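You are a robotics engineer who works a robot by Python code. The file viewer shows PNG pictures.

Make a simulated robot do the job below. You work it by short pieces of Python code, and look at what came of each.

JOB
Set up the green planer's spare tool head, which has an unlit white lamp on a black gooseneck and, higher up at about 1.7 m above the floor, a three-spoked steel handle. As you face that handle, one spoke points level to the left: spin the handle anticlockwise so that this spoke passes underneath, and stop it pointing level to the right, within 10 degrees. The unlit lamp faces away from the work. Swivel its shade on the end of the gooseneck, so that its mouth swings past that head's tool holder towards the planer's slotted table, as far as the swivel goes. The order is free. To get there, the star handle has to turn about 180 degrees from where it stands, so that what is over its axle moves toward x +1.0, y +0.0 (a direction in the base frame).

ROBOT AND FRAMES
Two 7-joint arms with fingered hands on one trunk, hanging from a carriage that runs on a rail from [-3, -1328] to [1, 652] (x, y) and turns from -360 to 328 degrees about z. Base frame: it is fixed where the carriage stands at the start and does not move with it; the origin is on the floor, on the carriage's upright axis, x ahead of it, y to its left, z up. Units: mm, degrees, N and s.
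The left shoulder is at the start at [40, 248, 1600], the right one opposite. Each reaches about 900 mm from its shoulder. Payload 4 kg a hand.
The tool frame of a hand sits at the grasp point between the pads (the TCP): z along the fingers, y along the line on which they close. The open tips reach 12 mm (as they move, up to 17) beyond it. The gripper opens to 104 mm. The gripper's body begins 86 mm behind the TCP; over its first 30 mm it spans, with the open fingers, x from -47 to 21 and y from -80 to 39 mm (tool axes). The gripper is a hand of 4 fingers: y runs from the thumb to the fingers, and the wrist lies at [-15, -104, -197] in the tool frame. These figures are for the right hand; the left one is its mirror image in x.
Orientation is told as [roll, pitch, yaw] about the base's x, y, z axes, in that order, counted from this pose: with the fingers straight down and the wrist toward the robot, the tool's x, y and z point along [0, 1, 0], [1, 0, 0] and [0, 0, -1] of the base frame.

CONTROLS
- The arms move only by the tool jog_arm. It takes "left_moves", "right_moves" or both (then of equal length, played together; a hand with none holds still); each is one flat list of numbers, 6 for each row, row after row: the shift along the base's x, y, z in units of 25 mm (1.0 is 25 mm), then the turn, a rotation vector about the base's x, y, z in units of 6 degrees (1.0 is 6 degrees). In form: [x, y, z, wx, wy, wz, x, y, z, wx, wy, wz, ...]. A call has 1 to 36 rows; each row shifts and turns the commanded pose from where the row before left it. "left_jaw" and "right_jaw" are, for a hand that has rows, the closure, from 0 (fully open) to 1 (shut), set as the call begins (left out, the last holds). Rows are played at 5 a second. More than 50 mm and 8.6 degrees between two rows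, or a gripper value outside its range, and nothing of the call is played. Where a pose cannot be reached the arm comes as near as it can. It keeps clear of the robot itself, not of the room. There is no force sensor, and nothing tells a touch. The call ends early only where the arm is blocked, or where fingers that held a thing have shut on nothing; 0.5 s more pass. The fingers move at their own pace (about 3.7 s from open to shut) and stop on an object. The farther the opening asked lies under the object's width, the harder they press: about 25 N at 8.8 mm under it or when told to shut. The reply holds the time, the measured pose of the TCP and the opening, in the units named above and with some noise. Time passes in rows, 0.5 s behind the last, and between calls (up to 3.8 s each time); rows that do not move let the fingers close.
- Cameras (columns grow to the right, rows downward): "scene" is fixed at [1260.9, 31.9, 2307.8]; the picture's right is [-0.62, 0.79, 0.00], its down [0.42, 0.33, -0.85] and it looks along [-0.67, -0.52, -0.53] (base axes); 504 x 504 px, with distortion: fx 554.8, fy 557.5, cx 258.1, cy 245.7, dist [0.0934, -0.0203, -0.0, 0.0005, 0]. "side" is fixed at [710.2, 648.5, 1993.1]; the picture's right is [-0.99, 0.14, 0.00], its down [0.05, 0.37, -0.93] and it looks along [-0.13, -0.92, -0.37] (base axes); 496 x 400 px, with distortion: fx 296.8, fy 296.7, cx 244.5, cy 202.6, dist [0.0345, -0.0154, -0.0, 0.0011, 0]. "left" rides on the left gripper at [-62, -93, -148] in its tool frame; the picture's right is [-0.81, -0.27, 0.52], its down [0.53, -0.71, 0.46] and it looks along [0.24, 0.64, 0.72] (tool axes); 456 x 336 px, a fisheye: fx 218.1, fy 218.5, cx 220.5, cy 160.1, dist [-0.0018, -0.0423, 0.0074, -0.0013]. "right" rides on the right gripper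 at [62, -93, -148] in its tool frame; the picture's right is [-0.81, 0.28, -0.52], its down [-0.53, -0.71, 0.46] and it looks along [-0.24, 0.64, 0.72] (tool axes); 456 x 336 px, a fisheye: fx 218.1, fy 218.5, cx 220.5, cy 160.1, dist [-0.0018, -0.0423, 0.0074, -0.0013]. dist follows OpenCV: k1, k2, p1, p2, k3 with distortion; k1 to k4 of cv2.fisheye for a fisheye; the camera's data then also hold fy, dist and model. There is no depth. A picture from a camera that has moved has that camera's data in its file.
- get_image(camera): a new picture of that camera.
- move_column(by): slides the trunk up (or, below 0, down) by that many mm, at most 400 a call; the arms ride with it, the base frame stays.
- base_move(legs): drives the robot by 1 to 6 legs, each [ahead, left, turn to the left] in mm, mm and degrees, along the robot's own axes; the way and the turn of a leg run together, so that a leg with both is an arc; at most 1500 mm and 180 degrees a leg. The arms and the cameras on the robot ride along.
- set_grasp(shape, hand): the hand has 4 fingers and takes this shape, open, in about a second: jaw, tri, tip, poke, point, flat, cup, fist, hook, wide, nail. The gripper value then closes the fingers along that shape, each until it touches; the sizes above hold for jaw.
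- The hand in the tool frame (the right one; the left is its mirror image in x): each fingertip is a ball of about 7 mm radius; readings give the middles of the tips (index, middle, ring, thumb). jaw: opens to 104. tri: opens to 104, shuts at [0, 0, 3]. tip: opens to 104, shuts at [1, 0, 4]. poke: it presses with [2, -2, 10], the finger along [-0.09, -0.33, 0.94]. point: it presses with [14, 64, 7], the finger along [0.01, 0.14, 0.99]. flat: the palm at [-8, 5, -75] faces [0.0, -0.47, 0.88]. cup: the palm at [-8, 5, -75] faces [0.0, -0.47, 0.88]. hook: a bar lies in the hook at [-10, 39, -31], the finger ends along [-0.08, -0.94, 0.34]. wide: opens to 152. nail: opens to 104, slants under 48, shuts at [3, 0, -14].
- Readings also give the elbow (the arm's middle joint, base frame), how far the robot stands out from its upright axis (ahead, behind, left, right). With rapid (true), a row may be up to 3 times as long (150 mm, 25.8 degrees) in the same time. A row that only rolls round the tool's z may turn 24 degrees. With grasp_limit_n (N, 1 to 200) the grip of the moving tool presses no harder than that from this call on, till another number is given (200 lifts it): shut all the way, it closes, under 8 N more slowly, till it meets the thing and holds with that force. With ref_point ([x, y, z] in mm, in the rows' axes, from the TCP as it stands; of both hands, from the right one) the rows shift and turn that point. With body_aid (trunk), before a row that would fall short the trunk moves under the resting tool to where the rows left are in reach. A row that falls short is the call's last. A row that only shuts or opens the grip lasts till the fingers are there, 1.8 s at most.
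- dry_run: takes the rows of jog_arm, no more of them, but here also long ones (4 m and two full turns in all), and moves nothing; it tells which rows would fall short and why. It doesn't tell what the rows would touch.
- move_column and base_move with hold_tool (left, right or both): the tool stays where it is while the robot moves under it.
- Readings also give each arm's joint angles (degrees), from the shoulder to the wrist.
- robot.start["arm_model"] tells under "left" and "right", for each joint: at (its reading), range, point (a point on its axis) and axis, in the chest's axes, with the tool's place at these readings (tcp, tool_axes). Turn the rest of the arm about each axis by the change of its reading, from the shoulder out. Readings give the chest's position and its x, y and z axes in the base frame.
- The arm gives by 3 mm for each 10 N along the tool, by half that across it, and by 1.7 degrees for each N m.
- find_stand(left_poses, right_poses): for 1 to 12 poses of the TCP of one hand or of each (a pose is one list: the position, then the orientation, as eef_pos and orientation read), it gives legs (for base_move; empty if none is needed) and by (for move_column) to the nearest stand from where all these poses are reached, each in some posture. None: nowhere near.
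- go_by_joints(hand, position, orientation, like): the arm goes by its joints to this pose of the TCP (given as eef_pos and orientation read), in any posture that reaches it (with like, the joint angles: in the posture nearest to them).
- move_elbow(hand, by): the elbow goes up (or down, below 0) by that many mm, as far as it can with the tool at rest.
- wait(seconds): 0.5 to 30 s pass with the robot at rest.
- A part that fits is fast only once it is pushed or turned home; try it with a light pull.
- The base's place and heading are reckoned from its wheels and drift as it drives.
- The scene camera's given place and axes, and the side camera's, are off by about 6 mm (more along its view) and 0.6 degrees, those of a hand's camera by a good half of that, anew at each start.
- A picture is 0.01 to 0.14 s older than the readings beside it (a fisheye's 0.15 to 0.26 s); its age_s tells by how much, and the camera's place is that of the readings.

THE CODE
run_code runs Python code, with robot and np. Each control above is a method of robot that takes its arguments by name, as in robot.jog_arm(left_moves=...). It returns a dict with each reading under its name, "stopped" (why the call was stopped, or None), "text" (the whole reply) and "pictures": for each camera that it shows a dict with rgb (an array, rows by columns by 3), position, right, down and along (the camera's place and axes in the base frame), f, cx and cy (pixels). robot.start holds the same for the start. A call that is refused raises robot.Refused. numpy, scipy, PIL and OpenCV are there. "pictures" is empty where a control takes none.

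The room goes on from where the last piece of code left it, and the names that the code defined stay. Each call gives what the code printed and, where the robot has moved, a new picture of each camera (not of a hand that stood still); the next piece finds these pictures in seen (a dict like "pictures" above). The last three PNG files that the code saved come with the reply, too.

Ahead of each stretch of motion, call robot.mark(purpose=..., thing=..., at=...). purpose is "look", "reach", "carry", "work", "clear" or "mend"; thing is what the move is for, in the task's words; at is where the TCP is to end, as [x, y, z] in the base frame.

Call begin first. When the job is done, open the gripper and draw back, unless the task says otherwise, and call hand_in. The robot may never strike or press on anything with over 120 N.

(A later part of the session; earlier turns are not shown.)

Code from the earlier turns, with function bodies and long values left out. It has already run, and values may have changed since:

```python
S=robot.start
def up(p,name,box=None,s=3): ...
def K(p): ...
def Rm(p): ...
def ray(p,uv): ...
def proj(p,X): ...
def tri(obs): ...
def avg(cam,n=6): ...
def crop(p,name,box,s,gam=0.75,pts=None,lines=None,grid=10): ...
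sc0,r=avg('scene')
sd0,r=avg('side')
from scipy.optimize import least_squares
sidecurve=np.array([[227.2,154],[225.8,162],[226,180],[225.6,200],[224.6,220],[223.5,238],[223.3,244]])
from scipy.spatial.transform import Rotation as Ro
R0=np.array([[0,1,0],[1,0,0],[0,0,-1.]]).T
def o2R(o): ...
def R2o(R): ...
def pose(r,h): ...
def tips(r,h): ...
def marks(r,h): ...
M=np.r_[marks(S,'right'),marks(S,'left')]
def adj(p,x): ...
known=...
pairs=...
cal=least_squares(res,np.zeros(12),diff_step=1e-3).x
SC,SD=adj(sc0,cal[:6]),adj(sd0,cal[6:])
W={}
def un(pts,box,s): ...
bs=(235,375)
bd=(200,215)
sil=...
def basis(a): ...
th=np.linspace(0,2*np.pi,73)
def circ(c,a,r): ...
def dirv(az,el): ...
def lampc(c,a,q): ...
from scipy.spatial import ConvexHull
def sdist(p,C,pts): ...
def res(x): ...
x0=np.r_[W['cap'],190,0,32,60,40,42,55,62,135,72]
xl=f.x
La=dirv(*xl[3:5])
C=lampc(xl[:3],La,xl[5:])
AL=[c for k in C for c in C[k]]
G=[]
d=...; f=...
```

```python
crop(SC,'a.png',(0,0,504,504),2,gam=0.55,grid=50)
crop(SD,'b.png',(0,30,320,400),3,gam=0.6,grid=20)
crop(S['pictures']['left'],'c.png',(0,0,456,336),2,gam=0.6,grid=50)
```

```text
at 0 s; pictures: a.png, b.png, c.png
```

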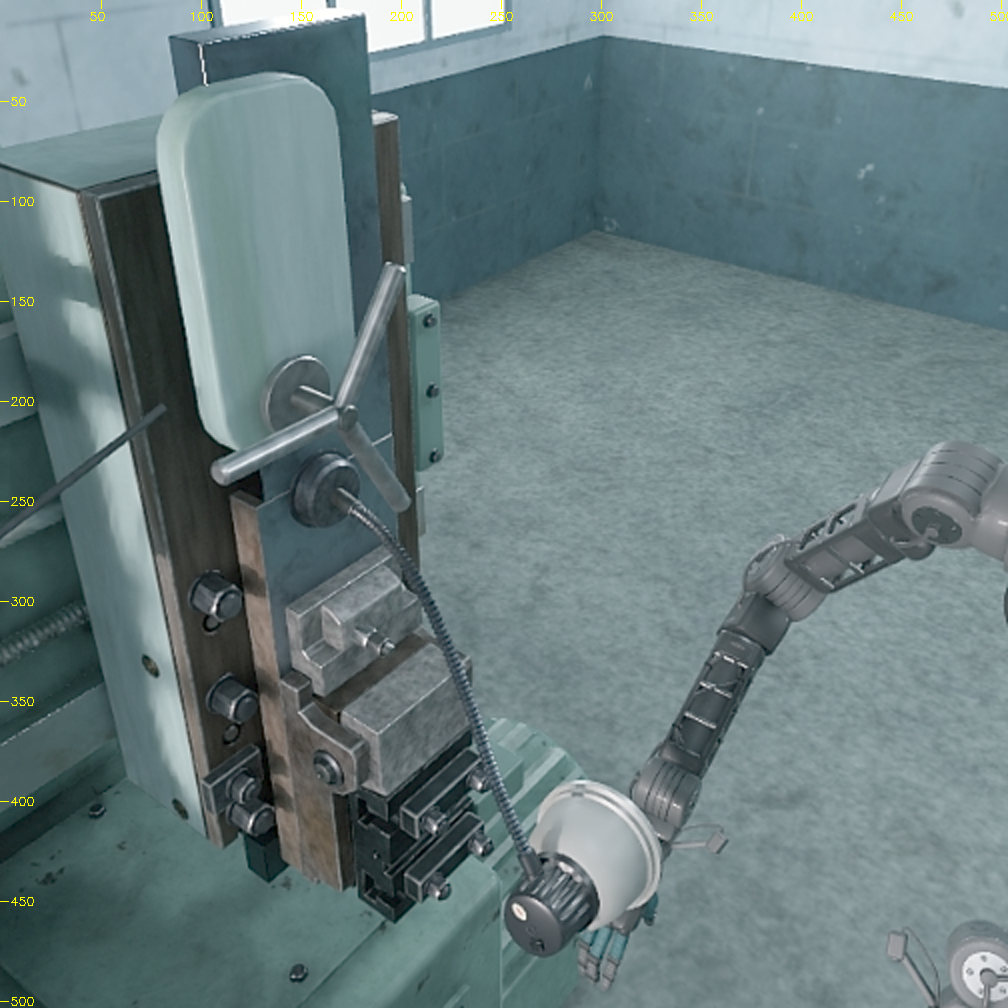

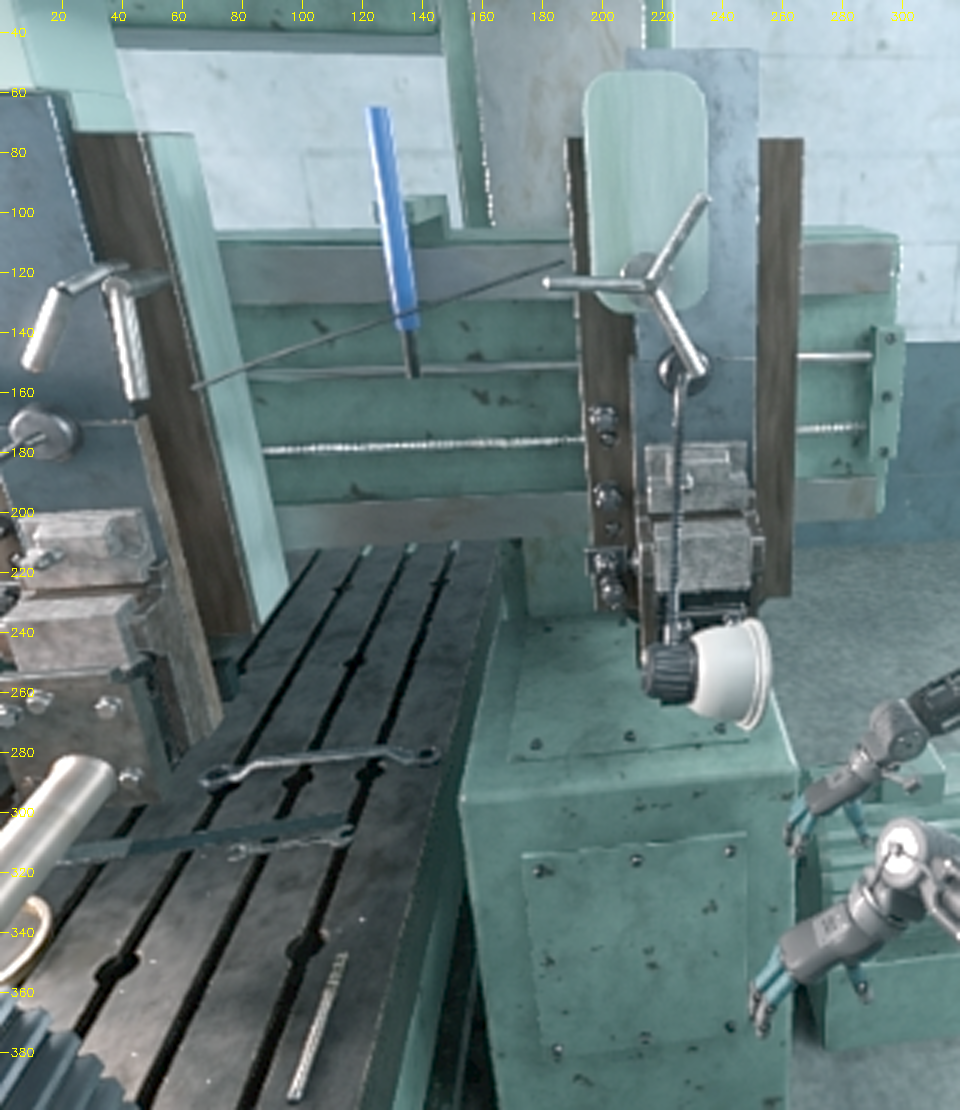

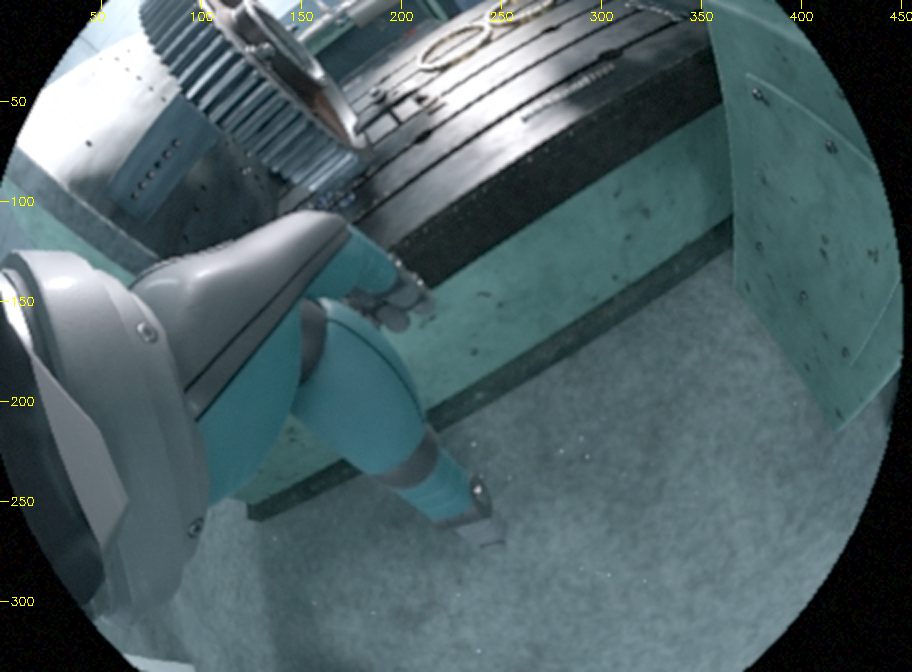

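```python
LC=S['pictures']['left']
for k,o in {'rodtip':[(SC,(82,203)),(SD,(187,116))],'boxcorner':[(SC,(248,437)),(SD,(263,286))],'boxbolt':[(SC,(149,485)),(SD,(209,274.5))],'frontbolt':[(LC,(378.5,46.5)),(SD,(179,319.5))],
'drill':[(LC,(262,59)),(SD,(97.5,396))],'drill2':[(LC,(307,33)),(SD,(113.5,347))],'slideTR':[(SC,(182,7)),(SD,(252,46))],'wayTR':[(SC,(199,58)),(SD,(267,76))],'railend':[(SC,(214.5,195)),(SD,(294.5,161.5))]}.items(): print(k,*tri(o))
AM={h:{k:np.array(v,float) for k,v in S['arm_model'][h].items()} for h in ('left','right')}
def rot(a,deg):
    a=np.array(a,float);a=a/np.linalg.norm(a);t=np.radians(deg);Kx=np.array([[0,-a[2],a[1]],[a[2],0,-a[0]],[-a[1],a[0],0]])
    return np.eye(3)+np.sin(t)*Kx+(1-np.cos(t))*Kx@Kx
def fk(h,q,ch):
    m=AM[h]; t,R=ch[0].copy(),ch[1].copy(); P=[];A=[]
    for i in range(7):
        P.append(R@m['point'][i]+t);A.append(R@m['axis'][i])
        Ri=rot(m['axis'][i],q[i]-m['at'][i]); t=t+R@(m['point'][i]-Ri@m['point'][i]); R=R@Ri
    return R@m['tcp']+t,R@m['tool_axes'].T,np.array(P),np.array(A)
def chest(y,hd,z): return np.array([0,y,z],float),rot([0,0,1],hd)
def rv(R): return Ro.from_matrix(R).as_rotvec()
def ik(h,p,R,q,ch,n=40,null=0.15):
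    q=np.array(q,float);lo,hi=AM[h]['range'].T;mid=(lo+hi)/2;hw=(hi-lo)/2
    for it in range(n):
        t,Rr,P,A=fk(h,q,ch); e=np.r_[(p-t)/250,rv(R@Rr.T)]
        J=np.r_[np.cross(A,t-P).T/250,A.T]
        Ji=J.T@np.linalg.inv(J@J.T+1e-3*np.eye(6))
        dq=Ji@e
        if it<n-4:
            s=(q-mid)/hw; dq+=(np.eye(7)-Ji@J)@(-null*(0.3*s+3*s**5))
        m=np.abs(dq).max()
        if m>0.35:dq*=0.35/m
        q=np.clip(q+np.degrees(dq),lo,hi)
    t,Rr,P,A=fk(h,q,ch)
    return q,np.linalg.norm(p-t)+250*np.linalg.norm(rv(R@Rr.T)),P
def margin(h,q):
    lo,hi=AM[h]['range'].T; return np.minimum(q-lo,hi-q).min()
HUB=np.array([643.7,-640,1826.3]); Y=np.array([0,1.,0]);Z=np.array([0,0,1.])
Lc=xl[:3]+La*33.5
U=np.array([-0.12,-0.56,0.82]);U-=La*(U@La);U/=np.linalg.norm(U);print(Lc,U)
import time,os;print(os.cpu_count());t=time.time();print(ik('right',np.array([400,-400,1200.]),R0,S['right_joint angles'],chest(0,0,1600))[:2],time.time()-t)
```

```text
rodtip [ 765.44 -732.1  1854.58] [array([-0.1,  0.2]), array([ 0. , -0.1])]
boxcorner [ 415.28 -647.96  974.08] [array([-0.3,  2.1]), array([ 0.7, -0.8])]
boxbolt [ 704.03 -743.15 1005.82] [array([-0.2,  0.8]), array([ 0.2, -0.2])]
frontbolt [ 875.34 -623.21  817.03] [array([ 0.3, -0.9]), array([-0. ,  0.8])]
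drill [1178.87 -265.83  802.69] [array([ 0.1, -0.2]), array([0. , 0.3])]
drill2 [1177.24 -502.97  802.3 ] [array([ 0.3, -1. ]), array([0. , 1.1])]
slideTR [ 476.9  -749.58 2130.35] [array([ 0.3, -1.1]), array([-0.2,  0.5])]
wayTR [ 398.54 -790.07 2018.87] [array([-0.2,  0.6]), array([ 0.1, -0.3])]
railend [ 189.65 -953.34 1574.48] [array([ 0. , -0.1]), array([-0.,  0.])]
[ 646.88 -394.77 1350.23] [-0.1  -0.56  0.82]
2
(array([-29.07,  39.41,  16.46, 125.21,  35.11, -61.59,  12.29]), np.float64(1.020297206021559e-11)) 0.022082090377807617
at 0 s; pictures: none, as the robot has not moved
```

```python
def spoke(ang): a=np.radians(ang); return np.array([np.cos(a),0,np.sin(a)])
def hgrasp(ang,sg,beta,r=105,gam=0):
    s=spoke(ang); z=-Y; x=sg*s; y=np.cross(z,x); R=np.c_[x,y,z]@rot([1,0,0],beta)@rot([0,1,0],gam*sg)
    return HUB+r*s,R
def lgrasp(sg,beta):
    z=U;x=sg*La;y=np.cross(z,x); return Lc.copy(),np.c_[x,y,z]@rot([1,0,0],beta)
def arc(p,R,c,ax,angs): return [(c+rot(ax,a)@(p-c),rot(ax,a)@R) for a in angs]
def line(p0,R0_,p1,R1,n):
    w=rv(R1@R0_.T); return [(p0+(p1-p0)*t,Ro.from_rotvec(w*t).as_matrix()@R0_) for t in np.linspace(0,1,n+1)[1:]]
def follow(h,q,ch,path,n=10):
    Q=[];E=0;PP=[]
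    for p,R in path:
        q,e,P=ik(h,p,R,q,ch,n);Q.append(q);E=max(E,e);PP.append(P)
        if e>15: break
    return np.array(Q),E,np.array(PP)
q0={h:np.array(S[h+'_joint angles']) for h in AM}
rng=np.random.default_rng(0)
def best(h,ch,path):
    out=None; m=len(path)//2; s=1 if h=='right' else -1
    sh=ch[0]+ch[1]@AM[h]['point'][1]
    if max(np.linalg.norm(p+R@np.array([-15*s,-104,-197])-sh) for p,R in path)>660: return None
    for seed in ([40,30,0,70,0,-40,0],[40,30,0,70,0,40,0],[40,30,0,70,90,40,0],[40,30,0,70,-90,40,0],[40,30,0,70,90,-40,0],[40,30,0,70,-90,-40,0]):
        q,e,P=ik(h,*path[m],seed,ch,22)
        if e>2: continue
        Q1,e1,_=follow(h,q,ch,path[m+1:],8);Q2,e2,_=follow(h,q,ch,path[:m][::-1],8)
        if max(e1,e2)>3: continue
        Q=np.vstack([Q2[::-1],q,Q1]); mg=min(margin(h,x) for x in Q)
        if out is None or mg>out[0]: out=(mg,Q)
    return out
t=time.time()
for h,stands in (('left',[(-100,-60),(-200,-45),(-300,-30),(-200,-60)]),('right',[(0,0),(0,20),(0,40),(-100,20)])):
  for y,hd in stands:
    for nm,ang in (('D',243.3),('U',123.3)):
      for sg in (1,-1):
        o=best(h,chest(y,hd,1620),arc(*hgrasp(ang,sg,25),HUB,Y,np.linspace(0,183,5)))
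        if o: print(h,y,hd,nm,sg,round(o[0]),o[1][0].round(),o[1][-1].round())
print(time.time()-t)
```

```text
left -200 -60 D 1 39 [  73.   68.  -54.  102. -118.   30.  -40.] [101.  41. -39.  47. -69.  58.  80.]
left -200 -60 D -1 43 [ 55.  52. -20.  95.  99. -39. -88.] [ 86.  31.  -8.  62.  56. -69. 100.]
left -200 -60 U 1 39 [  86.   38.  -22.   79.   81.  -70. -132.] [ 54.  37.  -2.  79.  72. -44.  33.]
left -200 -60 U -1 54 [ 101.   58.  -60.   85. -105.   34. -108.] [ 78.  61. -50.  76. -57.  44.  19.]
right 0 40 D 1 44 [79. 27. 66. 97. 99. 35. 62.] [ 97.  48.  32.  53.  59.  58. -77.]
right 0 40 D -1 38 [  57.   32.   65.   98. -104.  -45.   95.] [ 112.   43.   37.   46. -112.  -51.  -91.]
right 0 40 U 1 40 [114.  25.  57.  78.  29.  41. -19.] [ 112.   24.   85.   78.  -40.   18. -132.]
right -100 20 D 1 26 [62.  4. 37. 96. 91. 62. 86.] [ 96.  15.  32.  46.  49.  73. -71.]
right -100 20 D -1 36 [ 48.  18.  26.  97. -98. -79.  98.] [101.  24.   8.  38. -85. -76. -79.]
right -100 20 U 1 24 [ 80.  26.  11.  77. -92. -91. 146.] [ 59.  32.   8.  74. -72. -77. -17.]
0.7340083122253418
at 0 s; pictures: none, as the robot has not moved
```

```python
t=time.time()
for h,stands in (('left',[(-200,-45,1600),(-200,-45,1400),(-300,-30,1600),(-300,-30,1400),(-200,-60,1600),(-200,-60,1400)]),('right',[(0,0,1400),(0,20,1600),(0,20,1400),(0,40,1600),(0,40,1400)])):
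  for y,hd,z in stands:
    for sg in (1,-1):
      for nm,ax in (('tilt',U),('vert',Z)):
        o=best(h,chest(y,hd,z),arc(*lgrasp(sg,0),W['sleeve_bot'],ax,np.linspace(0,160,5)))
        if o: print(h,y,hd,z,nm,sg,round(o[0]),o[1][0].round(),o[1][-1].round())
print(time.time()-t, lgrasp(1,0))
```

```text
left -200 -45 1400 tilt 1 17 [  37.   75.  -54.  101. -136.  -37.   20.] [  39.   29.  -35.   58. -136.  -98. -135.]
left -200 -45 1400 vert -1 10 [ 42.  18. -14.  46.  17. 105.  41.] [  28.   -7.    8.   69.   -8.   72. -117.]
left -300 -30 1400 tilt 1 15 [  63.   66.  -81.   94. -143.  -45.   31.] [  46.   23.  -46.   54. -132. -100. -127.]
left -300 -30 1400 vert -1 6 [ 48.  11. -22.  37.  19. 109.  49.] [  26.   -7.   -3.   70.   -5.   71. -112.]
left -200 -60 1400 tilt 1 9 [ -57.   70.   40.  111. -139.  -38.   21.] [  14.   39.   -7.   76. -139.  -93. -136.]
left -200 -60 1400 vert 1 0 [-13.  30.  35. 111. 129. -43.  90.] [ 49.  -4.  17.  53.  47. 115.  56.]
left -200 -60 1400 tilt -1 5 [ 19.  35.  -0.  68.  26. 100.  35.] [-14.  39.  34. 104. -38.  53. -80.]
left -200 -60 1400 vert -1 17 [20. 30.  7. 68. 19. 98. 40.] [  19.   -6.   26.   86.  -13.   68. -110.]
right 0 0 1400 vert 1 18 [51. -1. -9. 49. 76. 91. 92.] [ 44.  35.   6.  47. 131. -97. 112.]
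right 0 20 1400 tilt 1 16 [  30.   13.   10.   79. -103.  -86. -100.] [  19.   52.  -20.   67. -127.  -99.   66.]
right 0 20 1400 vert 1 20 [  29.   21.    2.   79.  -94.  -93. -101.] [ -1.  52.  36.  66. -29.  90. -68.]
right 0 20 1400 vert -1 13 [ 32.  19.  32.  53.  -2. 102. -67.] [ 7. 38. 15. 69. 40. 80. 80.]
right 0 40 1400 tilt 1 18 [  16.   14.   42.   97. -105.  -75. -103.] [ -27.   46.   33.   80. -130.  -97.   70.]
right 0 40 1400 vert 1 15 [   8.   23.   35.   97.  -95.  -85. -105.] [-31.  42.  78.  68. -29.  98. -63.]
right 0 40 1400 tilt -1 0 [ 28.  18.  76.  69. -18.  98. -47.] [40.  3. 61. 88. 42. 68. 77.]
right 0 40 1400 vert -1 19 [ 18.  21.  66.  69.  -5.  96. -56.] [-18.  31.  54.  78.  37.  77.  88.]
1.2483460903167725 (array([ 646.88, -394.77, 1350.23]), array([[-0.97,  0.2 , -0.1 ],
       [-0.11, -0.82, -0.56],
       [-0.2 , -0.53,  0.82]]))
at 0 s; pictures: none, as the robot has not moved
```

```python
GN=np.array([W['gbase']]+G+[W['sleeve_bot']]); GN=np.vstack([np.linspace(a,b,8) for a,b in zip(GN[:-1],GN[1:])])
BOX=[((395,-1000,1200),(770,-785,2020)),((475,-1000,1190),(680,-740,2135)),((560,-760,1775),(735,-704,2085)),((490,-760,1180),(675,-612,1455)),((515,-760,1180),(640,-570,1340)),((500,-760,1450),(670,-650,1560)),((405,-1600,0),(1010,-620,1010)),((1080,-2000,0),(2000,1000,850)),((170,-1300,1250),(2000,-950,1850))]
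def dbox(P):
    return np.min([np.linalg.norm(np.maximum(0,np.maximum(np.array(a)-P,P-np.array(b))),axis=1) for a,b in BOX],0)
def dlamp(P,ax=U,ang=0):
    c=W['sleeve_bot']; Pp=(P-c)@rot(ax,ang)+c-xl[:3]; t=Pp@La; r=np.linalg.norm(Pp-np.outer(t,La),axis=1)
    T=np.linspace(0,152,20);Rr=np.interp(T,[0,62,66,84,138,140,152],[34,43,48,57,70,76,76])
    return np.hypot(t[:,None]-T,np.maximum(0,r[:,None]-Rr)).min(1)
def dgn(P): return np.linalg.norm(P[:,None]-GN,axis=2).min(1)-8
def armpts(P): return np.vstack([np.linspace(P[1],P[3],7),np.linspace(P[3],P[5],8),P[6]])
def armclr(h,q,ch,ax=U,ang=0):
    P=armpts(fk(h,q,ch)[2]); return min(dbox(P).min(),dlamp(P,ax,ang).min(),dgn(P).min())-50
t=time.time();rows=[]
for h,stands in (('left',[(-200,-60),(-250,-60),(-300,-50),(-300,-60),(-200,-75)]),('right',[(0,40),(0,55),(-100,40),(-100,55)])):
  for y,hd in stands:
   for z in (1600,1520,1440):
    ch=chest(y,hd,z);s=f'{h} {y} {hd} {z} | '
    for nm,ang in (('D',243.3),('U',123.3)):
      for sg in (1,-1):
        o=best(h,ch,arc(*hgrasp(ang,sg,25),HUB,Y,np.linspace(0,183,5)))
        s+=f'{nm}{sg}:'+('--' if o is None else f'{o[0]:.0f}/{min(armclr(h,q,ch) for q in o[1]):.0f}')+' '
    for b in (15,30):
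      for nm,ax in (('t',U),('v',Z)):
        an=np.linspace(0,160,5);o=best(h,ch,arc(*lgrasp(1,b),W['sleeve_bot'],ax,an))
        s+=f'| {nm}{b}:'+('--' if o is None else f'{o[0]:.0f}/{min(armclr(h,q,ch,ax,a) for q,a in zip(o[1],an)):.0f}')+' '
    print(s)
print(time.time()-t,lgrasp(1,30))
print(robot.dry_run(right_moves=[0,4,8,0,0,0]))
```

```text
left -200 -60 1600 | D1:39/86 D-1:45/100 U1:-- U-1:50/120 | t15:-- | v15:-- | t30:7/68 | v30:-- 
left -200 -60 1520 | D1:-- D-1:-- U1:-- U-1:-- | t15:11/68 | v15:-- | t30:18/68 | v30:-- 
left -200 -60 1440 | D1:-- D-1:-- U1:-- U-1:-- | t15:23/68 | v15:1/-50 | t30:27/68 | v30:7/-8 
left -250 -60 1600 | D1:34/86 D-1:38/100 U1:41/115 U-1:55/120 | t15:-- | v15:-- | t30:6/68 | v30:-- 
left -250 -60 1520 | D1:-- D-1:43/100 U1:-- U-1:40/120 | t15:11/68 | v15:-- | t30:16/68 | v30:2/-8 
left -250 -60 1440 | D1:-- D-1:-- U1:-- U-1:-- | t15:19/68 | v15:7/-50 | t30:25/68 | v30:12/-8 
left -300 -50 1600 | D1:35/86 D-1:40/100 U1:40/103 U-1:55/120 | t15:-- | v15:-- | t30:4/68 | v30:-- 
left -300 -50 1520 | D1:-- D-1:40/100 U1:-- U-1:-- | t15:10/68 | v15:-- | t30:15/68 | v30:3/-8 
left -300 -50 1440 | D1:-- D-1:-- U1:-- U-1:-- | t15:21/68 | v15:7/-50 | t30:23/68 | v30:12/-8 
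left -300 -60 1600 | D1:28/86 D-1:32/100 U1:39/115 U-1:49/120 | t15:-- | v15:-- | t30:4/68 | v30:-- 
left -300 -60 1520 | D1:36/86 D-1:39/100 U1:-- U-1:47/120 | t15:11/68 | v15:4/-50 | t30:14/68 | v30:7/-8 
left -300 -60 1440 | D1:-- D-1:-- U1:-- U-1:-- | t15:14/68 | v15:12/-50 | t30:20/68 | v30:16/-8 
left -200 -75 1600 | D1:30/86 D-1:34/100 U1:41/115 U-1:50/120 | t15:-- | v15:-- | t30:7/68 | v30:-- 
left -200 -75 1520 | D1:-- D-1:37/100 U1:-- U-1:46/120 | t15:10/68 | v15:1/-50 | t30:17/68 | v30:4/-8 
left -200 -75 1440 | D1:-- D-1:-- U1:-- U-1:-- | t15:16/68 | v15:7/-50 | t30:21/68 | v30:14/-8 
right 0 40 1600 | D1:46/100 D-1:38/87 U1:37/121 U-1:-- | t15:-- | v15:-- | t30:-- | v30:-- 
right 0 40 1520 | D1:-- D-1:-- U1:-- U-1:-- | t15:13/80 | v15:4/-50 | t30:19/80 | v30:7/-4 
right 0 40 1440 | D1:-- D-1:-- U1:-- U-1:-- | t15:20/80 | v15:9/-50 | t30:23/80 | v30:16/-4 
right 0 55 1600 | D1:47/100 D-1:40/87 U1:39/121 U-1:-- | t15:3/80 | v15:-- | t30:12/80 | v30:-- 
right 0 55 1520 | D1:-- D-1:-- U1:-- U-1:-- | t15:15/80 | v15:0/-50 | t30:16/80 | v30:3/-4 
right 0 55 1440 | D1:-- D-1:-- U1:-- U-1:-- | t15:19/80 | v15:6/-50 | t30:22/80 | v30:13/-4 
right -100 40 1600 | D1:36/100 D-1:29/68 U1:32/121 U-1:44/114 | t15:-- | v15:9/-50 | t30:4/59 | v30:5/-4 
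right -100 40 1520 | D1:41/100 D-1:-- U1:28/11 U-1:-- | t15:11/80 | v15:6/-50 | t30:16/80 | v30:11/-9 
right -100 40 1440 | D1:-- D-1:-- U1:-- U-1:-- | t15:13/80 | v15:3/-50 | t30:13/76 | v30:11/-10 
right -100 55 1600 | D1:35/100 D-1:28/87 U1:45/121 U-1:52/114 | t15:3/80 | v15:4/-50 | t30:11/80 | v30:2/-4 
right -100 55 1520 | D1:44/100 D-1:34/87 U1:31/121 U-1:-- | t15:15/80 | v15:8/-50 | t30:14/80 | v30:12/-4 
right -100 55 1440 | D1:-- D-1:-- U1:-- U-1:-- | t15:19/80 | v15:7/-50 | t30:19/80 | v30:15/-4 
9.984840631484985 (array([ 646.88, -394.77, 1350.23]), array([[-0.97,  0.13, -0.19],
       [-0.11, -0.99, -0.07],
       [-0.2 , -0.05,  0.98]]))
{'stopped': None, 'text': 'every row is in reach\nright fingertips at the last pose, as now bent (base frame): [[455.0, -331.0, 1178.0], [456.0, -348.0, 1177.0], [456.0, -365.0, 1181.0], [338.0, -337.0, 1179.0]]', 'every row is in reach': '', 'right fingertips at the last pose, as now bent (base frame)': [[455.0, -331.0, 1178.0], [456.0, -348.0, 1177.0], [456.0, -365.0, 1181.0], [338.0, -337.0, 1179.0]], 'pictures': {}}
at 0 s; pictures: scene, side
```

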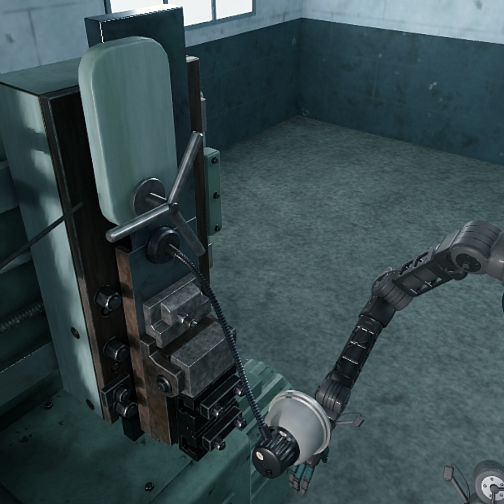

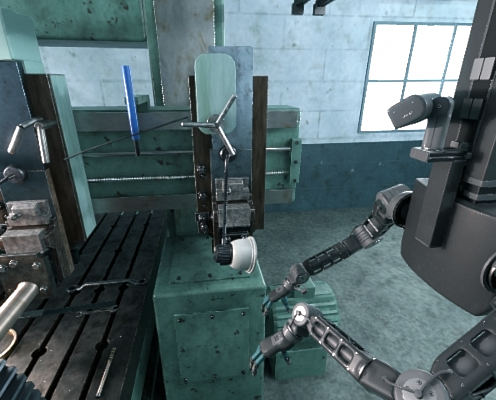

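```python
print([round(armclr('right',q0['right'],chest(0,a,1600))) for a in range(0,50,5)])
RC=S['pictures']['right']
sw=[np.array([rot(Z,a)@p for a in range(0,50,3)]) for p in (np.array([600,-20,1130.]),np.array([500,0,1330.]))]
crop(LC,'a.png',(0,0,456,336),2,gam=0.6,grid=50,lines=[proj(LC,s) for s in sw])
crop(RC,'b.png',(0,0,456,336),2,gam=0.6,grid=50,lines=[proj(RC,s) for s in sw])
o,d=ray(LC,(65,331));print(d,o-d*o[2]/d[2])
hp=arc(*hgrasp(243.3,-1,25,100),HUB,Y,np.linspace(0,183,5))
print(robot.find_stand(right_poses=[list(p)+list(R2o(R)) for p,R in hp])['text'])
```

```text
[174, 167, 138, 114, 95, 92, 95, 100, 105, 110]
[-0.03  0.95 -0.3 ] [ 304.57 3925.36    0.  ]
legs: [[-0.3, -151.9, 0.0], [0.0, 0.0, 60.0]]
by: 0.0
at 0 s; pictures: scene, side, a.png, b.png
```

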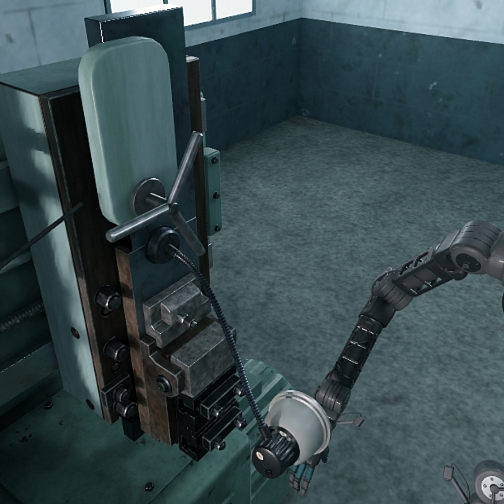

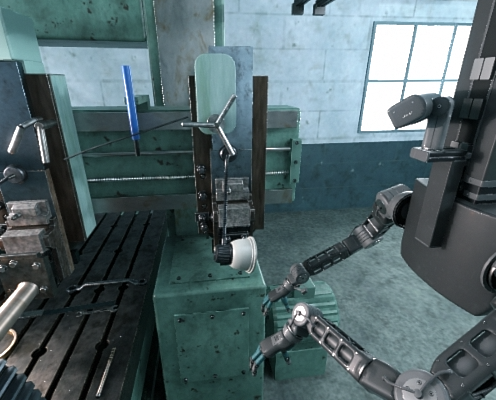

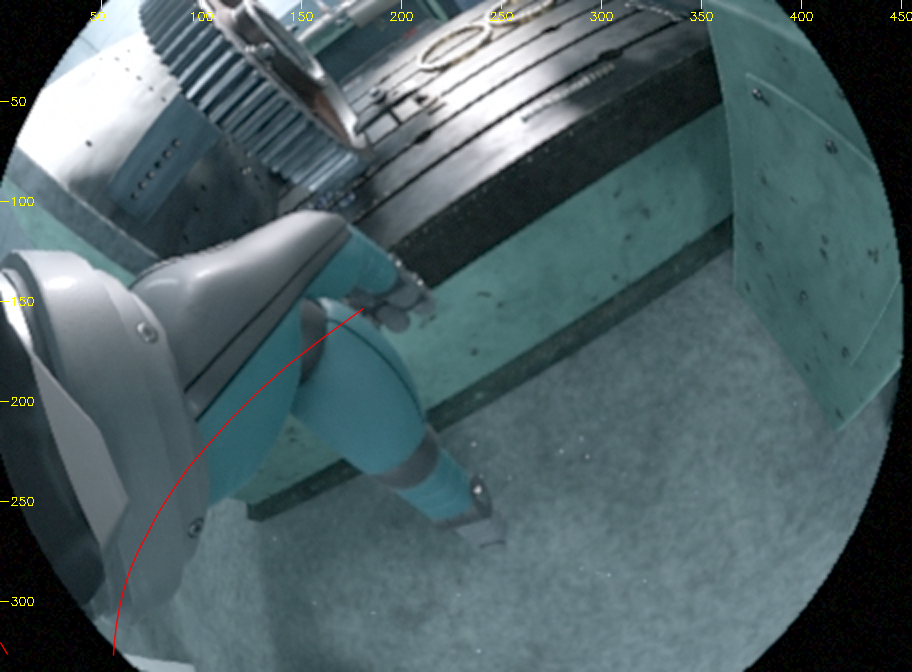

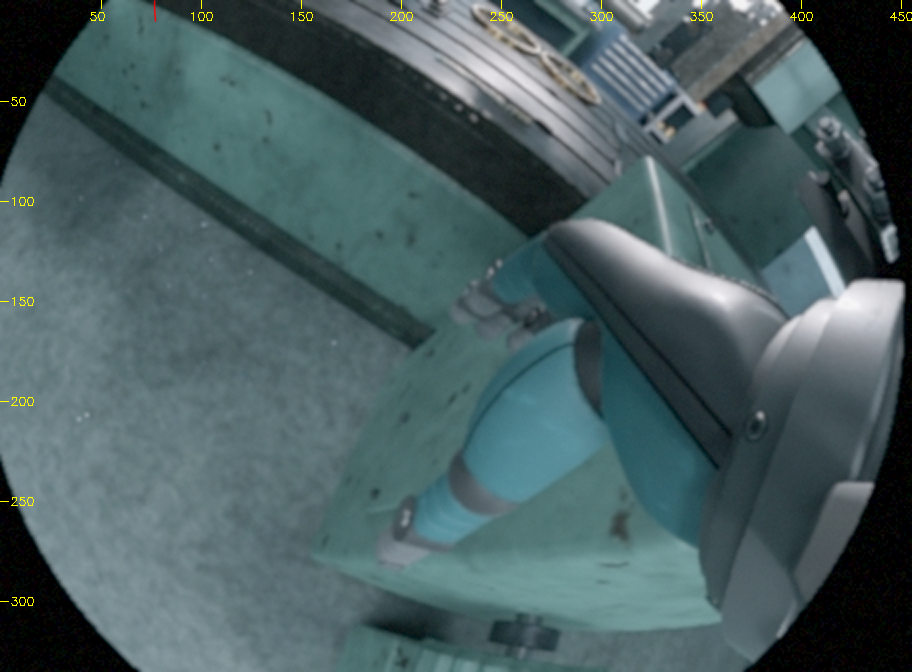

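```python
ch=chest(0,0,1600)
print([(a,round(np.linalg.norm(np.diff(fk('right',[0,20,0,a,0,0,0],ch)[2][[1,5]],axis=0)))) for a in (2,10,20,30,40,50,60)])
WR=np.array([-15,-104,-197.])
for beta in (15,25,35):
  hp=arc(*hgrasp(243.3,-1,beta,100),HUB,Y,np.linspace(0,183,9))
  for y,hd in ((0,45),(0,55),(-60,50)):
    ch=chest(y,hd,1600);sh=ch[0]+ch[1]@AM['right']['point'][1]
    print(beta,y,hd,[round(np.linalg.norm(p+R@WR-sh)) for p,R in hp])
def bez(P,t):
    P=np.array(P,float)
    while len(P)>1:P=P[:-1]*(1-t)+P[1:]*t
    return P[0]
def curve(P,Ra,Rb,n=200,t0=0,t1=1,long=False):
    w=rv(Rb@Ra.T)
    if long: w=w*(1-2*np.pi/np.linalg.norm(w))
    return [(bez(P,t),Ro.from_rotvec(w*np.clip((t-t0)/(t1-t0),0,1)).as_matrix()@Ra) for t in np.linspace(0,1,n+1)]
HP=np.array([[6,59,3],[-28,60,0],[0,-60,2],[-40,60,-40],[20,60,-40],[-40,20,-100],[20,20,-100],[0,-60,-60],[-40,-50,-125],[20,-50,-125],[62,-93,-148],[70,-105,-165]],float)
def handclr(p,R,ax=U,ang=0):
    P=p+HP@R.T; return min(dbox(P).min(),dlamp(P,ax,ang).min(),dgn(P).min())-12
def sim(path,q,ch,every=1,ax=U,ang=0):
    Q,E,PP=follow('right',q,ch,path,8)
    for i in list(range(0,len(Q)-1,every))+[len(Q)-1]: print(i,path[i][0].round(),Q[i].round(),'mg',round(margin('right',Q[i])),'arm',round(armclr('right',Q[i],ch,ax,ang)),'hand',round(handclr(*path[i],ax,ang)),'elb',PP[i][3].round(),'wr',PP[i][5].round())
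    print('err',E); return Q[-1]
ch=chest(0,50,1600);p,R,_,_=fk('right',q0['right'],ch)
pg,Rg=hgrasp(243.3,-1,25,100);pre=pg-70*Rg[:,2];print(pg,pre,Rg,np.degrees(rv(Rg@R.T)))
path=curve([p,[640,-150,1400],[560,-300,1780],pre],R,Rg,30)
q=sim(path,q0['right'],ch,2)
q=sim(arc(pg,Rg,HUB,Y,np.linspace(0,183,19)),q,ch,2)
```

```text
[(2, 677), (10, 679), (20, 676), (30, 669), (40, 656), (50, 639), (60, 616)]
15 0 45 [523, 486, 465, 463, 481, 515, 557, 600, 636]
15 0 55 [526, 492, 472, 471, 490, 523, 563, 603, 638]
15 -60 50 [492, 454, 432, 430, 450, 486, 530, 573, 611]
25 0 45 [495, 472, 466, 479, 507, 545, 585, 621, 648]
25 0 55 [500, 478, 474, 487, 515, 551, 589, 623, 649]
25 -60 50 [464, 440, 434, 448, 478, 518, 559, 595, 623]
35 0 45 [474, 464, 474, 501, 539, 580, 618, 647, 665]
35 0 55 [480, 472, 483, 509, 545, 584, 620, 648, 665]
35 -60 50 [441, 432, 443, 472, 511, 553, 592, 622, 640]
[ 598.77 -640.   1736.96] [ 572.34 -576.56 1750.26] [[ 0.45 -0.81  0.38]
 [ 0.   -0.42 -0.91]
 [ 0.89  0.41 -0.19]] [-46.12 103.3  137.13]
0 [589.  23. 982.] [-19.  41.  -8.  87.  33. -27.   9.] mg 47 arm 110 hand 344 elb [ 342. -304. 1356.] wr [ 534.  -66. 1179.]
2 [ 598.  -11. 1065.] [-25.  69. -13.  97.  63. -26.   4.] mg 41 arm 50 hand 276 elb [ 430. -341. 1475.] wr [ 581.  -96. 1271.]
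4 [ 603.  -45. 1146.] [-13.  96. -33. 102. 115. -22. -29.] mg 42 arm 126 hand 229 elb [ 483. -315. 1613.] wr [ 624. -118. 1356.]
6 [ 606.  -79. 1225.] [ 17. 103. -54. 101. 127. -43. -43.] mg 37 arm 154 hand 206 elb [ 465. -333. 1650.] wr [ 662. -135. 1434.]
8 [ 606. -113. 1301.] [ 34. 105. -60.  98. 127. -67. -47.] mg 37 arm 177 hand 163 elb [ 449. -350. 1655.] wr [ 694. -146. 1504.]
10 [ 605. -148. 1373.] [ 42. 105. -58.  94. 126. -88. -51.] mg 27 arm 196 hand 140 elb [ 444. -355. 1655.] wr [ 720. -154. 1565.]
12 [ 602. -183. 1441.] [  37.  106.  -47.   90.  127. -106.  -56.] mg 9 arm 207 hand 145 elb [ 445. -351. 1665.] wr [ 738. -159. 1618.]
14 [ 598. -219. 1505.] [  16.  115.  -33.   86.  134. -115.  -69.] mg 0 arm 246 hand 169 elb [ 442. -329. 1724.] wr [ 747. -164. 1661.]
15 [ 595. -238. 1534.] [   6.  123.  -32.   85.  139. -115.  -80.] mg 0 arm 276 hand 184 elb [ 435. -303. 1766.] wr [ 749. -166. 1680.]
err 15.917556273033833
0 [ 599. -640. 1737.] [  12.  147.  -82.   98.   61.  -82. -172.] mg 0 arm 58 hand 26 elb [ 338. -298. 1850.] wr [ 614. -411. 1662.]
err 96.90980570794198
at 0 s; pictures: none, as the robot has not moved
```

```python
ch=chest(0,45,1600);p,R,_,_=fk('right',q0['right'],ch)
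pg,Rg=hgrasp(243.3,-1,15,100);pre=pg-70*Rg[:,2];print(pg,pre,Rg,np.degrees(rv(Rg@R.T)))
path=curve([p,[680,-120,1400],[580,-300,1780],pre],R,Rg,30,long=rv(Rg@R.T)[2]>0)
q=sim(path,q0['right'],ch,2)
q=sim(arc(pg,Rg,HUB,Y,np.linspace(0,183,19)),q,ch,2)
```

```text
[ 598.77 -640.   1736.96] [ 582.58 -572.39 1745.1 ] [[ 0.45 -0.86  0.23]
 [ 0.   -0.26 -0.97]
 [ 0.89  0.43 -0.12]] [-32.76 112.21 131.29]
0 [589. -28. 982.] [-19.  41.  -8.  87.  33. -27.   9.] mg 47 arm 107 hand 301 elb [ 314. -333. 1356.] wr [ 526. -113. 1179.]
2 [ 605.  -48. 1065.] [-31.  35.   8. 105.  17. -33.  22.] mg 35 arm 116 hand 242 elb [ 261. -359. 1358.] wr [ 503. -127. 1247.]
4 [ 616.  -70. 1146.] [-35.  24.  20. 118.   7. -40.  23.] mg 26 arm 133 hand 198 elb [ 200. -351. 1345.] wr [ 478. -136. 1309.]
6 [ 623.  -94. 1225.] [-35.  13.  28. 130.   0. -44.  22.] mg 14 arm 150 hand 171 elb [ 152. -319. 1328.] wr [ 455. -142. 1365.]
8 [ 627. -121. 1301.] [-33.   5.  33. 139.  -7. -48.  24.] mg 5 arm 153 hand 163 elb [ 129. -287. 1316.] wr [ 436. -145. 1415.]
10 [ 627. -150. 1373.] [-30.   2.  36. 144. -15. -52.  29.] mg 0 arm 156 hand 169 elb [ 126. -268. 1307.] wr [ 426. -148. 1450.]
err 24.921931086689106
0 [ 599. -640. 1737.] [ 31.  49.  67.  90. -95. -66. 102.] mg 49 arm 76 hand 35 elb [ 467. -256. 1441.] wr [ 636. -422. 1701.]
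2 [ 571. -640. 1758.] [ 29.  47.  71.  98. -91. -55.  75.] mg 46 arm 74 hand 23 elb [ 461. -254. 1431.] wr [ 593. -422. 1711.]
4 [ 551. -640. 1788.] [ 33.  48.  72. 103. -81. -46.  44.] mg 41 arm 78 hand 40 elb [ 468. -251. 1440.] wr [ 557. -423. 1736.]
6 [ 544. -640. 1822.] [ 38.  52.  69. 105. -66. -42.   9.] mg 39 arm 87 hand 36 elb [ 480. -255. 1465.] wr [ 531. -423. 1772.]
8 [ 549. -640. 1857.] [ 41.  58.  65. 103. -53. -47. -21.] mg 41 arm 94 hand 34 elb [ 485. -275. 1496.] wr [ 519. -423. 1815.]
10 [ 565. -640. 1888.] [ 44.  65.  58.  97. -44. -55. -43.] mg 47 arm 109 hand 34 elb [ 483. -300. 1530.] wr [ 523. -423. 1859.]
12 [ 592. -640. 1912.] [ 47.  73.  49.  88. -39. -64. -58.] mg 51 arm 134 hand 34 elb [ 475. -325. 1566.] wr [ 541. -423. 1899.]
14 [ 625. -640. 1924.] [ 49.  83.  37.  77. -31. -73. -68.] mg 42 arm 166 hand 34 elb [ 457. -353. 1604.] wr [ 573. -423. 1930.]
16 [ 660. -640. 1925.] [ 44.  96.  23.  65. -14. -80. -72.] mg 35 arm 181 hand 34 elb [ 422. -383. 1654.] wr [ 613. -423. 1948.]
18 [ 693. -640. 1913.] [ 27. 107.  19.  51.   4. -82. -77.] mg 33 arm 181 hand 34 elb [ 406. -379. 1707.] wr [ 657. -423. 1951.]
err 0.0002655500604545368
at 0 s; pictures: none, as the robot has not moved
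```

```python
def wcurve(pa,Ra,mids,pb,Rb,n=200,**k):
    return [(w-R@WR,R) for w,R in curve([pa+Ra@WR]+mids+[pb+Rb@WR],Ra,Rb,n,**k)]
path=wcurve(p,R,[[630,-130,1420],[600,-220,1700]],pre,Rg,30,long=rv(Rg@R.T)[2]>0)
q=sim(path,q0['right'],ch,2)
q=sim(arc(pg,Rg,HUB,Y,np.linspace(0,183,19)),q,ch,3)
pe,Re=arc(pg,Rg,HUB,Y,[183])[0]
pl,Rl=lgrasp(1,25);prel=pl-85*Rl[:,2]
print(np.degrees(rv(Rl@Re.T)),prel,prel+Rl@WR)
path=wcurve(pe,Re,[[640,-150,1900],[680,-50,1200]],prel,Rl,30)
q=sim(path,q,chest(0,45,1560),2)
```

```text
0 [589. -28. 982.] [-19.  41.  -8.  87.  33. -27.   9.] mg 47 arm 107 hand 301 elb [ 314. -333. 1356.] wr [ 526. -113. 1179.]
2 [ 647.  -38. 1045.] [-22.  38.   3.  94.  20. -31.  19.] mg 44 arm 102 hand 267 elb [ 298. -336. 1351.] wr [ 545. -117. 1227.]
4 [ 699.  -57. 1113.] [-22.  33.  14. 100.  11. -35.  24.] mg 44 arm 99 hand 239 elb [ 280. -328. 1340.] wr [ 561. -123. 1277.]
6 [ 741.  -84. 1186.] [-20.  27.  23. 105.   3. -39.  26.] mg 39 arm 99 hand 209 elb [ 268. -308. 1324.] wr [ 574. -132. 1326.]
8 [ 775. -117. 1260.] [-15.  23.  30. 109.  -4. -42.  28.] mg 35 arm 101 hand 185 elb [ 267. -282. 1310.] wr [ 584. -141. 1374.]
10 [ 798. -157. 1335.] [ -9.  20.  36. 113. -11. -45.  29.] mg 31 arm 104 hand 165 elb [ 276. -255. 1301.] wr [ 592. -153. 1421.]
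12 [ 811. -201. 1409.] [ -3.  18.  41. 115. -19. -47.  31.] mg 29 arm 109 hand 161 elb [ 294. -228. 1298.] wr [ 598. -166. 1467.]
14 [ 814. -248. 1479.] [  4.  18.  46. 116. -27. -48.  33.] mg 28 arm 116 hand 168 elb [ 319. -203. 1300.] wr [ 602. -181. 1510.]
16 [ 806. -297. 1545.] [ 12.  18.  49. 117. -35. -48.  36.] mg 27 arm 123 hand 173 elb [ 348. -179. 1310.] wr [ 606. -198. 1551.]
18 [ 789. -346. 1603.] [ 19.  19.  52. 116. -44. -47.  39.] mg 28 arm 131 hand 193 elb [ 379. -157. 1326.] wr [ 608. -216. 1588.]
20 [ 765. -394. 1654.] [ 27.  21.  55. 115. -55. -45.  44.] mg 29 arm 142 hand 173 elb [ 409. -139. 1347.] wr [ 610. -236. 1621.]
22 [ 733. -439. 1695.] [ 34.  23.  57. 113. -67. -43.  52.] mg 31 arm 150 hand 145 elb [ 435. -130. 1371.] wr [ 611. -257. 1650.]
24 [ 697. -480. 1725.] [ 38.  27.  57. 111. -78. -45.  64.] mg 33 arm 148 hand 114 elb [ 455. -137. 1392.] wr [ 613. -279. 1674.]
26 [ 659. -516. 1744.] [ 39.  32.  58. 108. -88. -51.  75.] mg 36 arm 135 hand 100 elb [ 465. -160. 1406.] wr [ 614. -303. 1692.]
28 [ 620. -547. 1751.] [ 37.  37.  59. 105. -94. -59.  86.] mg 39 arm 116 hand 91 elb [ 469. -188. 1415.] wr [ 617. -328. 1704.]
30 [ 583. -572. 1745.] [ 35.  41.  61. 101. -99. -67.  95.] mg 43 arm 101 hand 60 elb [ 471. -211. 1424.] wr [ 620. -355. 1709.]
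err 6.63241114584038e-10
0 [ 599. -640. 1737.] [ 33.  48.  67.  90. -97. -64. 102.] mg 51 arm 78 hand 35 elb [ 471. -248. 1443.] wr [ 636. -422. 1701.]
3 [ 560. -640. 1772.] [ 31.  47.  72. 101. -88. -50.  60.] mg 43 arm 78 hand 31 elb [ 465. -249. 1434.] wr [ 574. -422. 1722.]
6 [ 544. -640. 1822.] [ 39.  51.  69. 105. -67. -42.   9.] mg 39 arm 89 hand 36 elb [ 482. -253. 1466.] wr [ 531. -423. 1772.]
9 [ 556. -640. 1874.] [ 43.  61.  62. 100. -48. -51. -34.] mg 44 arm 101 hand 34 elb [ 486. -286. 1513.] wr [ 519. -423. 1837.]
12 [ 592. -640. 1912.] [ 48.  73.  49.  88. -39. -64. -59.] mg 51 arm 134 hand 34 elb [ 476. -324. 1566.] wr [ 541. -423. 1899.]
15 [ 642. -640. 1926.] [ 49.  89.  29.  71. -24. -77. -70.] mg 38 arm 181 hand 34 elb [ 441. -369. 1626.] wr [ 592. -423. 1941.]
18 [ 693. -640. 1913.] [ 27. 107.  19.  51.   4. -82. -77.] mg 33 arm 181 hand 34 elb [ 406. -380. 1707.] wr [ 657. -423. 1951.]
err 2.2192500686775086e-08
[-58.06  39.5  -34.54] [ 661.91 -381.34 1267.65] [ 696.52 -246.5  1093.1 ]
0 [ 693. -640. 1913.] [ 12. 116.  23.  38.  15. -78. -76.] mg 31 arm 181 hand 34 elb [ 402. -353. 1718.] wr [ 657. -423. 1951.]
2 [ 680. -591. 1908.] [ 23. 112.  16.  56.   7. -89. -77.] mg 26 arm 225 hand 79 elb [ 399. -374. 1689.] wr [ 655. -370. 1932.]
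4 [ 669. -546. 1889.] [ 33. 106.   9.  70.  -3. -99. -79.] mg 16 arm 210 hand 120 elb [ 407. -384. 1654.] wr [ 653. -323. 1899.]
6 [ 660. -504. 1857.] [  59.   95.  -12.   82.  -19. -104.  -87.] mg 11 arm 165 hand 158 elb [ 430. -379. 1597.] wr [ 653. -280. 1852.]
8 [ 652. -466. 1815.] [  67.  103.  -35.   91.  -12. -113.  -78.] mg 2 arm 183 hand 159 elb [ 403. -402. 1604.] wr [ 654. -243. 1795.]
9 [ 649. -449. 1790.] [  69.  104.  -42.   95.  -11. -115.  -76.] mg 0 arm 184 hand 151 elb [ 397. -406. 1603.] wr [ 655. -227. 1763.]
err 16.016143789632352
at 0 s; pictures: none, as the robot has not moved
```

```python
robot.mark(purpose="reach",thing="three-spoked steel handle",at=[float(v) for v in pg.round()])
r=robot.base_move(legs=[[0,0,45]]);print(r['text'])
```

```text
t: 3.0
left_eef_pos: [522.4, 1.7, 1129.6]
left_orientation: [0.0, 0.0, 5.5]
left_grip_width: 103.4
left_shape: jaw
left_fingertips: [[-6.0, 58.6, 2.8], [11.3, 58.6, 3.7], [27.9, 60.7, 0.2], [0.0, -59.5, 1.9]]
left_joint angles: [48.7, 12.7, -83.4, 84.6, 13.6, -73.8, 79.5]
left_elbow: [256.4, 317.4, 1391.2]
right_eef_pos: [436.6, -397.6, 980.9]
right_orientation: [0.1, 0.0, 5.4]
right_grip_width: 103.7
right_shape: jaw
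right_fingertips: [[6.0, 58.0, 3.6], [-11.2, 59.1, 4.1], [-28.3, 59.1, 0.4], [0.6, -58.9, 2.4]]
right_joint angles: [-19.4, 39.8, -6.7, 87.4, 33.5, -27.5, 7.5]
right_elbow: [27.9, -450.4, 1352.6]
trunk travel left (down, up): [-722.0, 41.0]
robot x, y, heading: [-3.1, 0.4, 5.4]
stands out: [596.0, 94.0, 357.0, 528.0]
chest position: [-1.6, -0.2, 1599.4]
chest axes: [[0.9955, 0.0944, 0.0], [-0.0944, 0.9955, 0.0], [0.0, 0.0, 1.0]]
stopped in leg 1: the robot was blocked (the scanner: something stands in an arm's way); the commanded pose is now the measured one
at 3 s; pictures: scene, right, left, side
```

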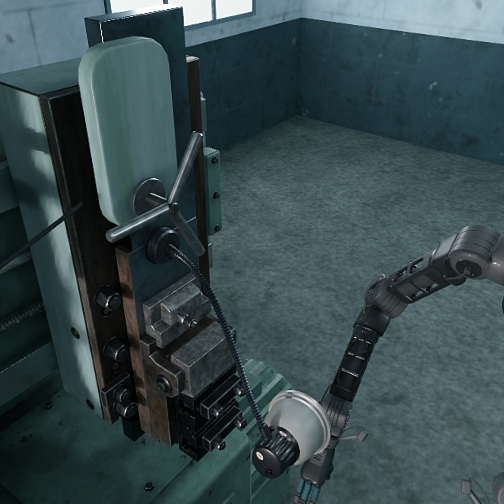

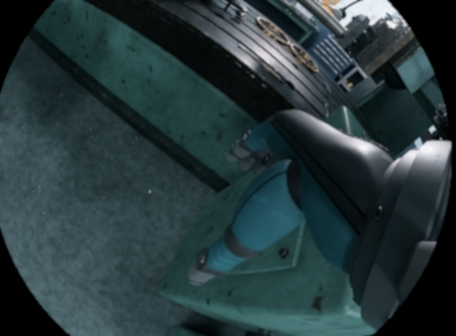

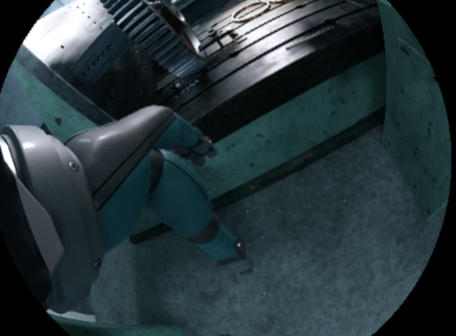

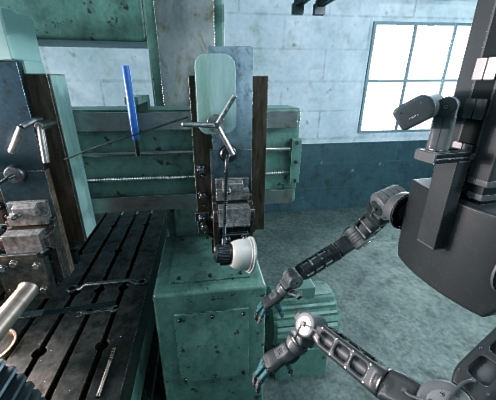

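```python
r1=r;L1=seen['left'];RC1=seen['right']
crop(L1,'a.png',(0,200,260,336),4,gam=0.55,grid=20)
crop(LC,'b.png',(0,200,260,336),4,gam=0.55,grid=20)
crop(RC1,'c.png',(0,0,456,336),2,gam=0.55,grid=50)
for uv in [(60,315),(93,320),(120,320),(175,323),(185,333)]: print(uv,ray(L1,uv))
```

```text
(60, 315) (array([ 434.5,  -70.5, 1278.4]), array([-0.05,  0.95, -0.3 ]))
(93, 320) (array([ 434.5,  -70.5, 1278.4]), array([-0.04,  0.9 , -0.44]))
(120, 320) (array([ 434.5,  -70.5, 1278.4]), array([-0.03,  0.84, -0.54]))
(175, 323) (array([ 434.5,  -70.5, 1278.4]), array([-0.05,  0.69, -0.72]))
(185, 333) (array([ 434.5,  -70.5, 1278.4]), array([-0.1 ,  0.66, -0.74]))
at 3 s; pictures: a.png, b.png, c.png
```

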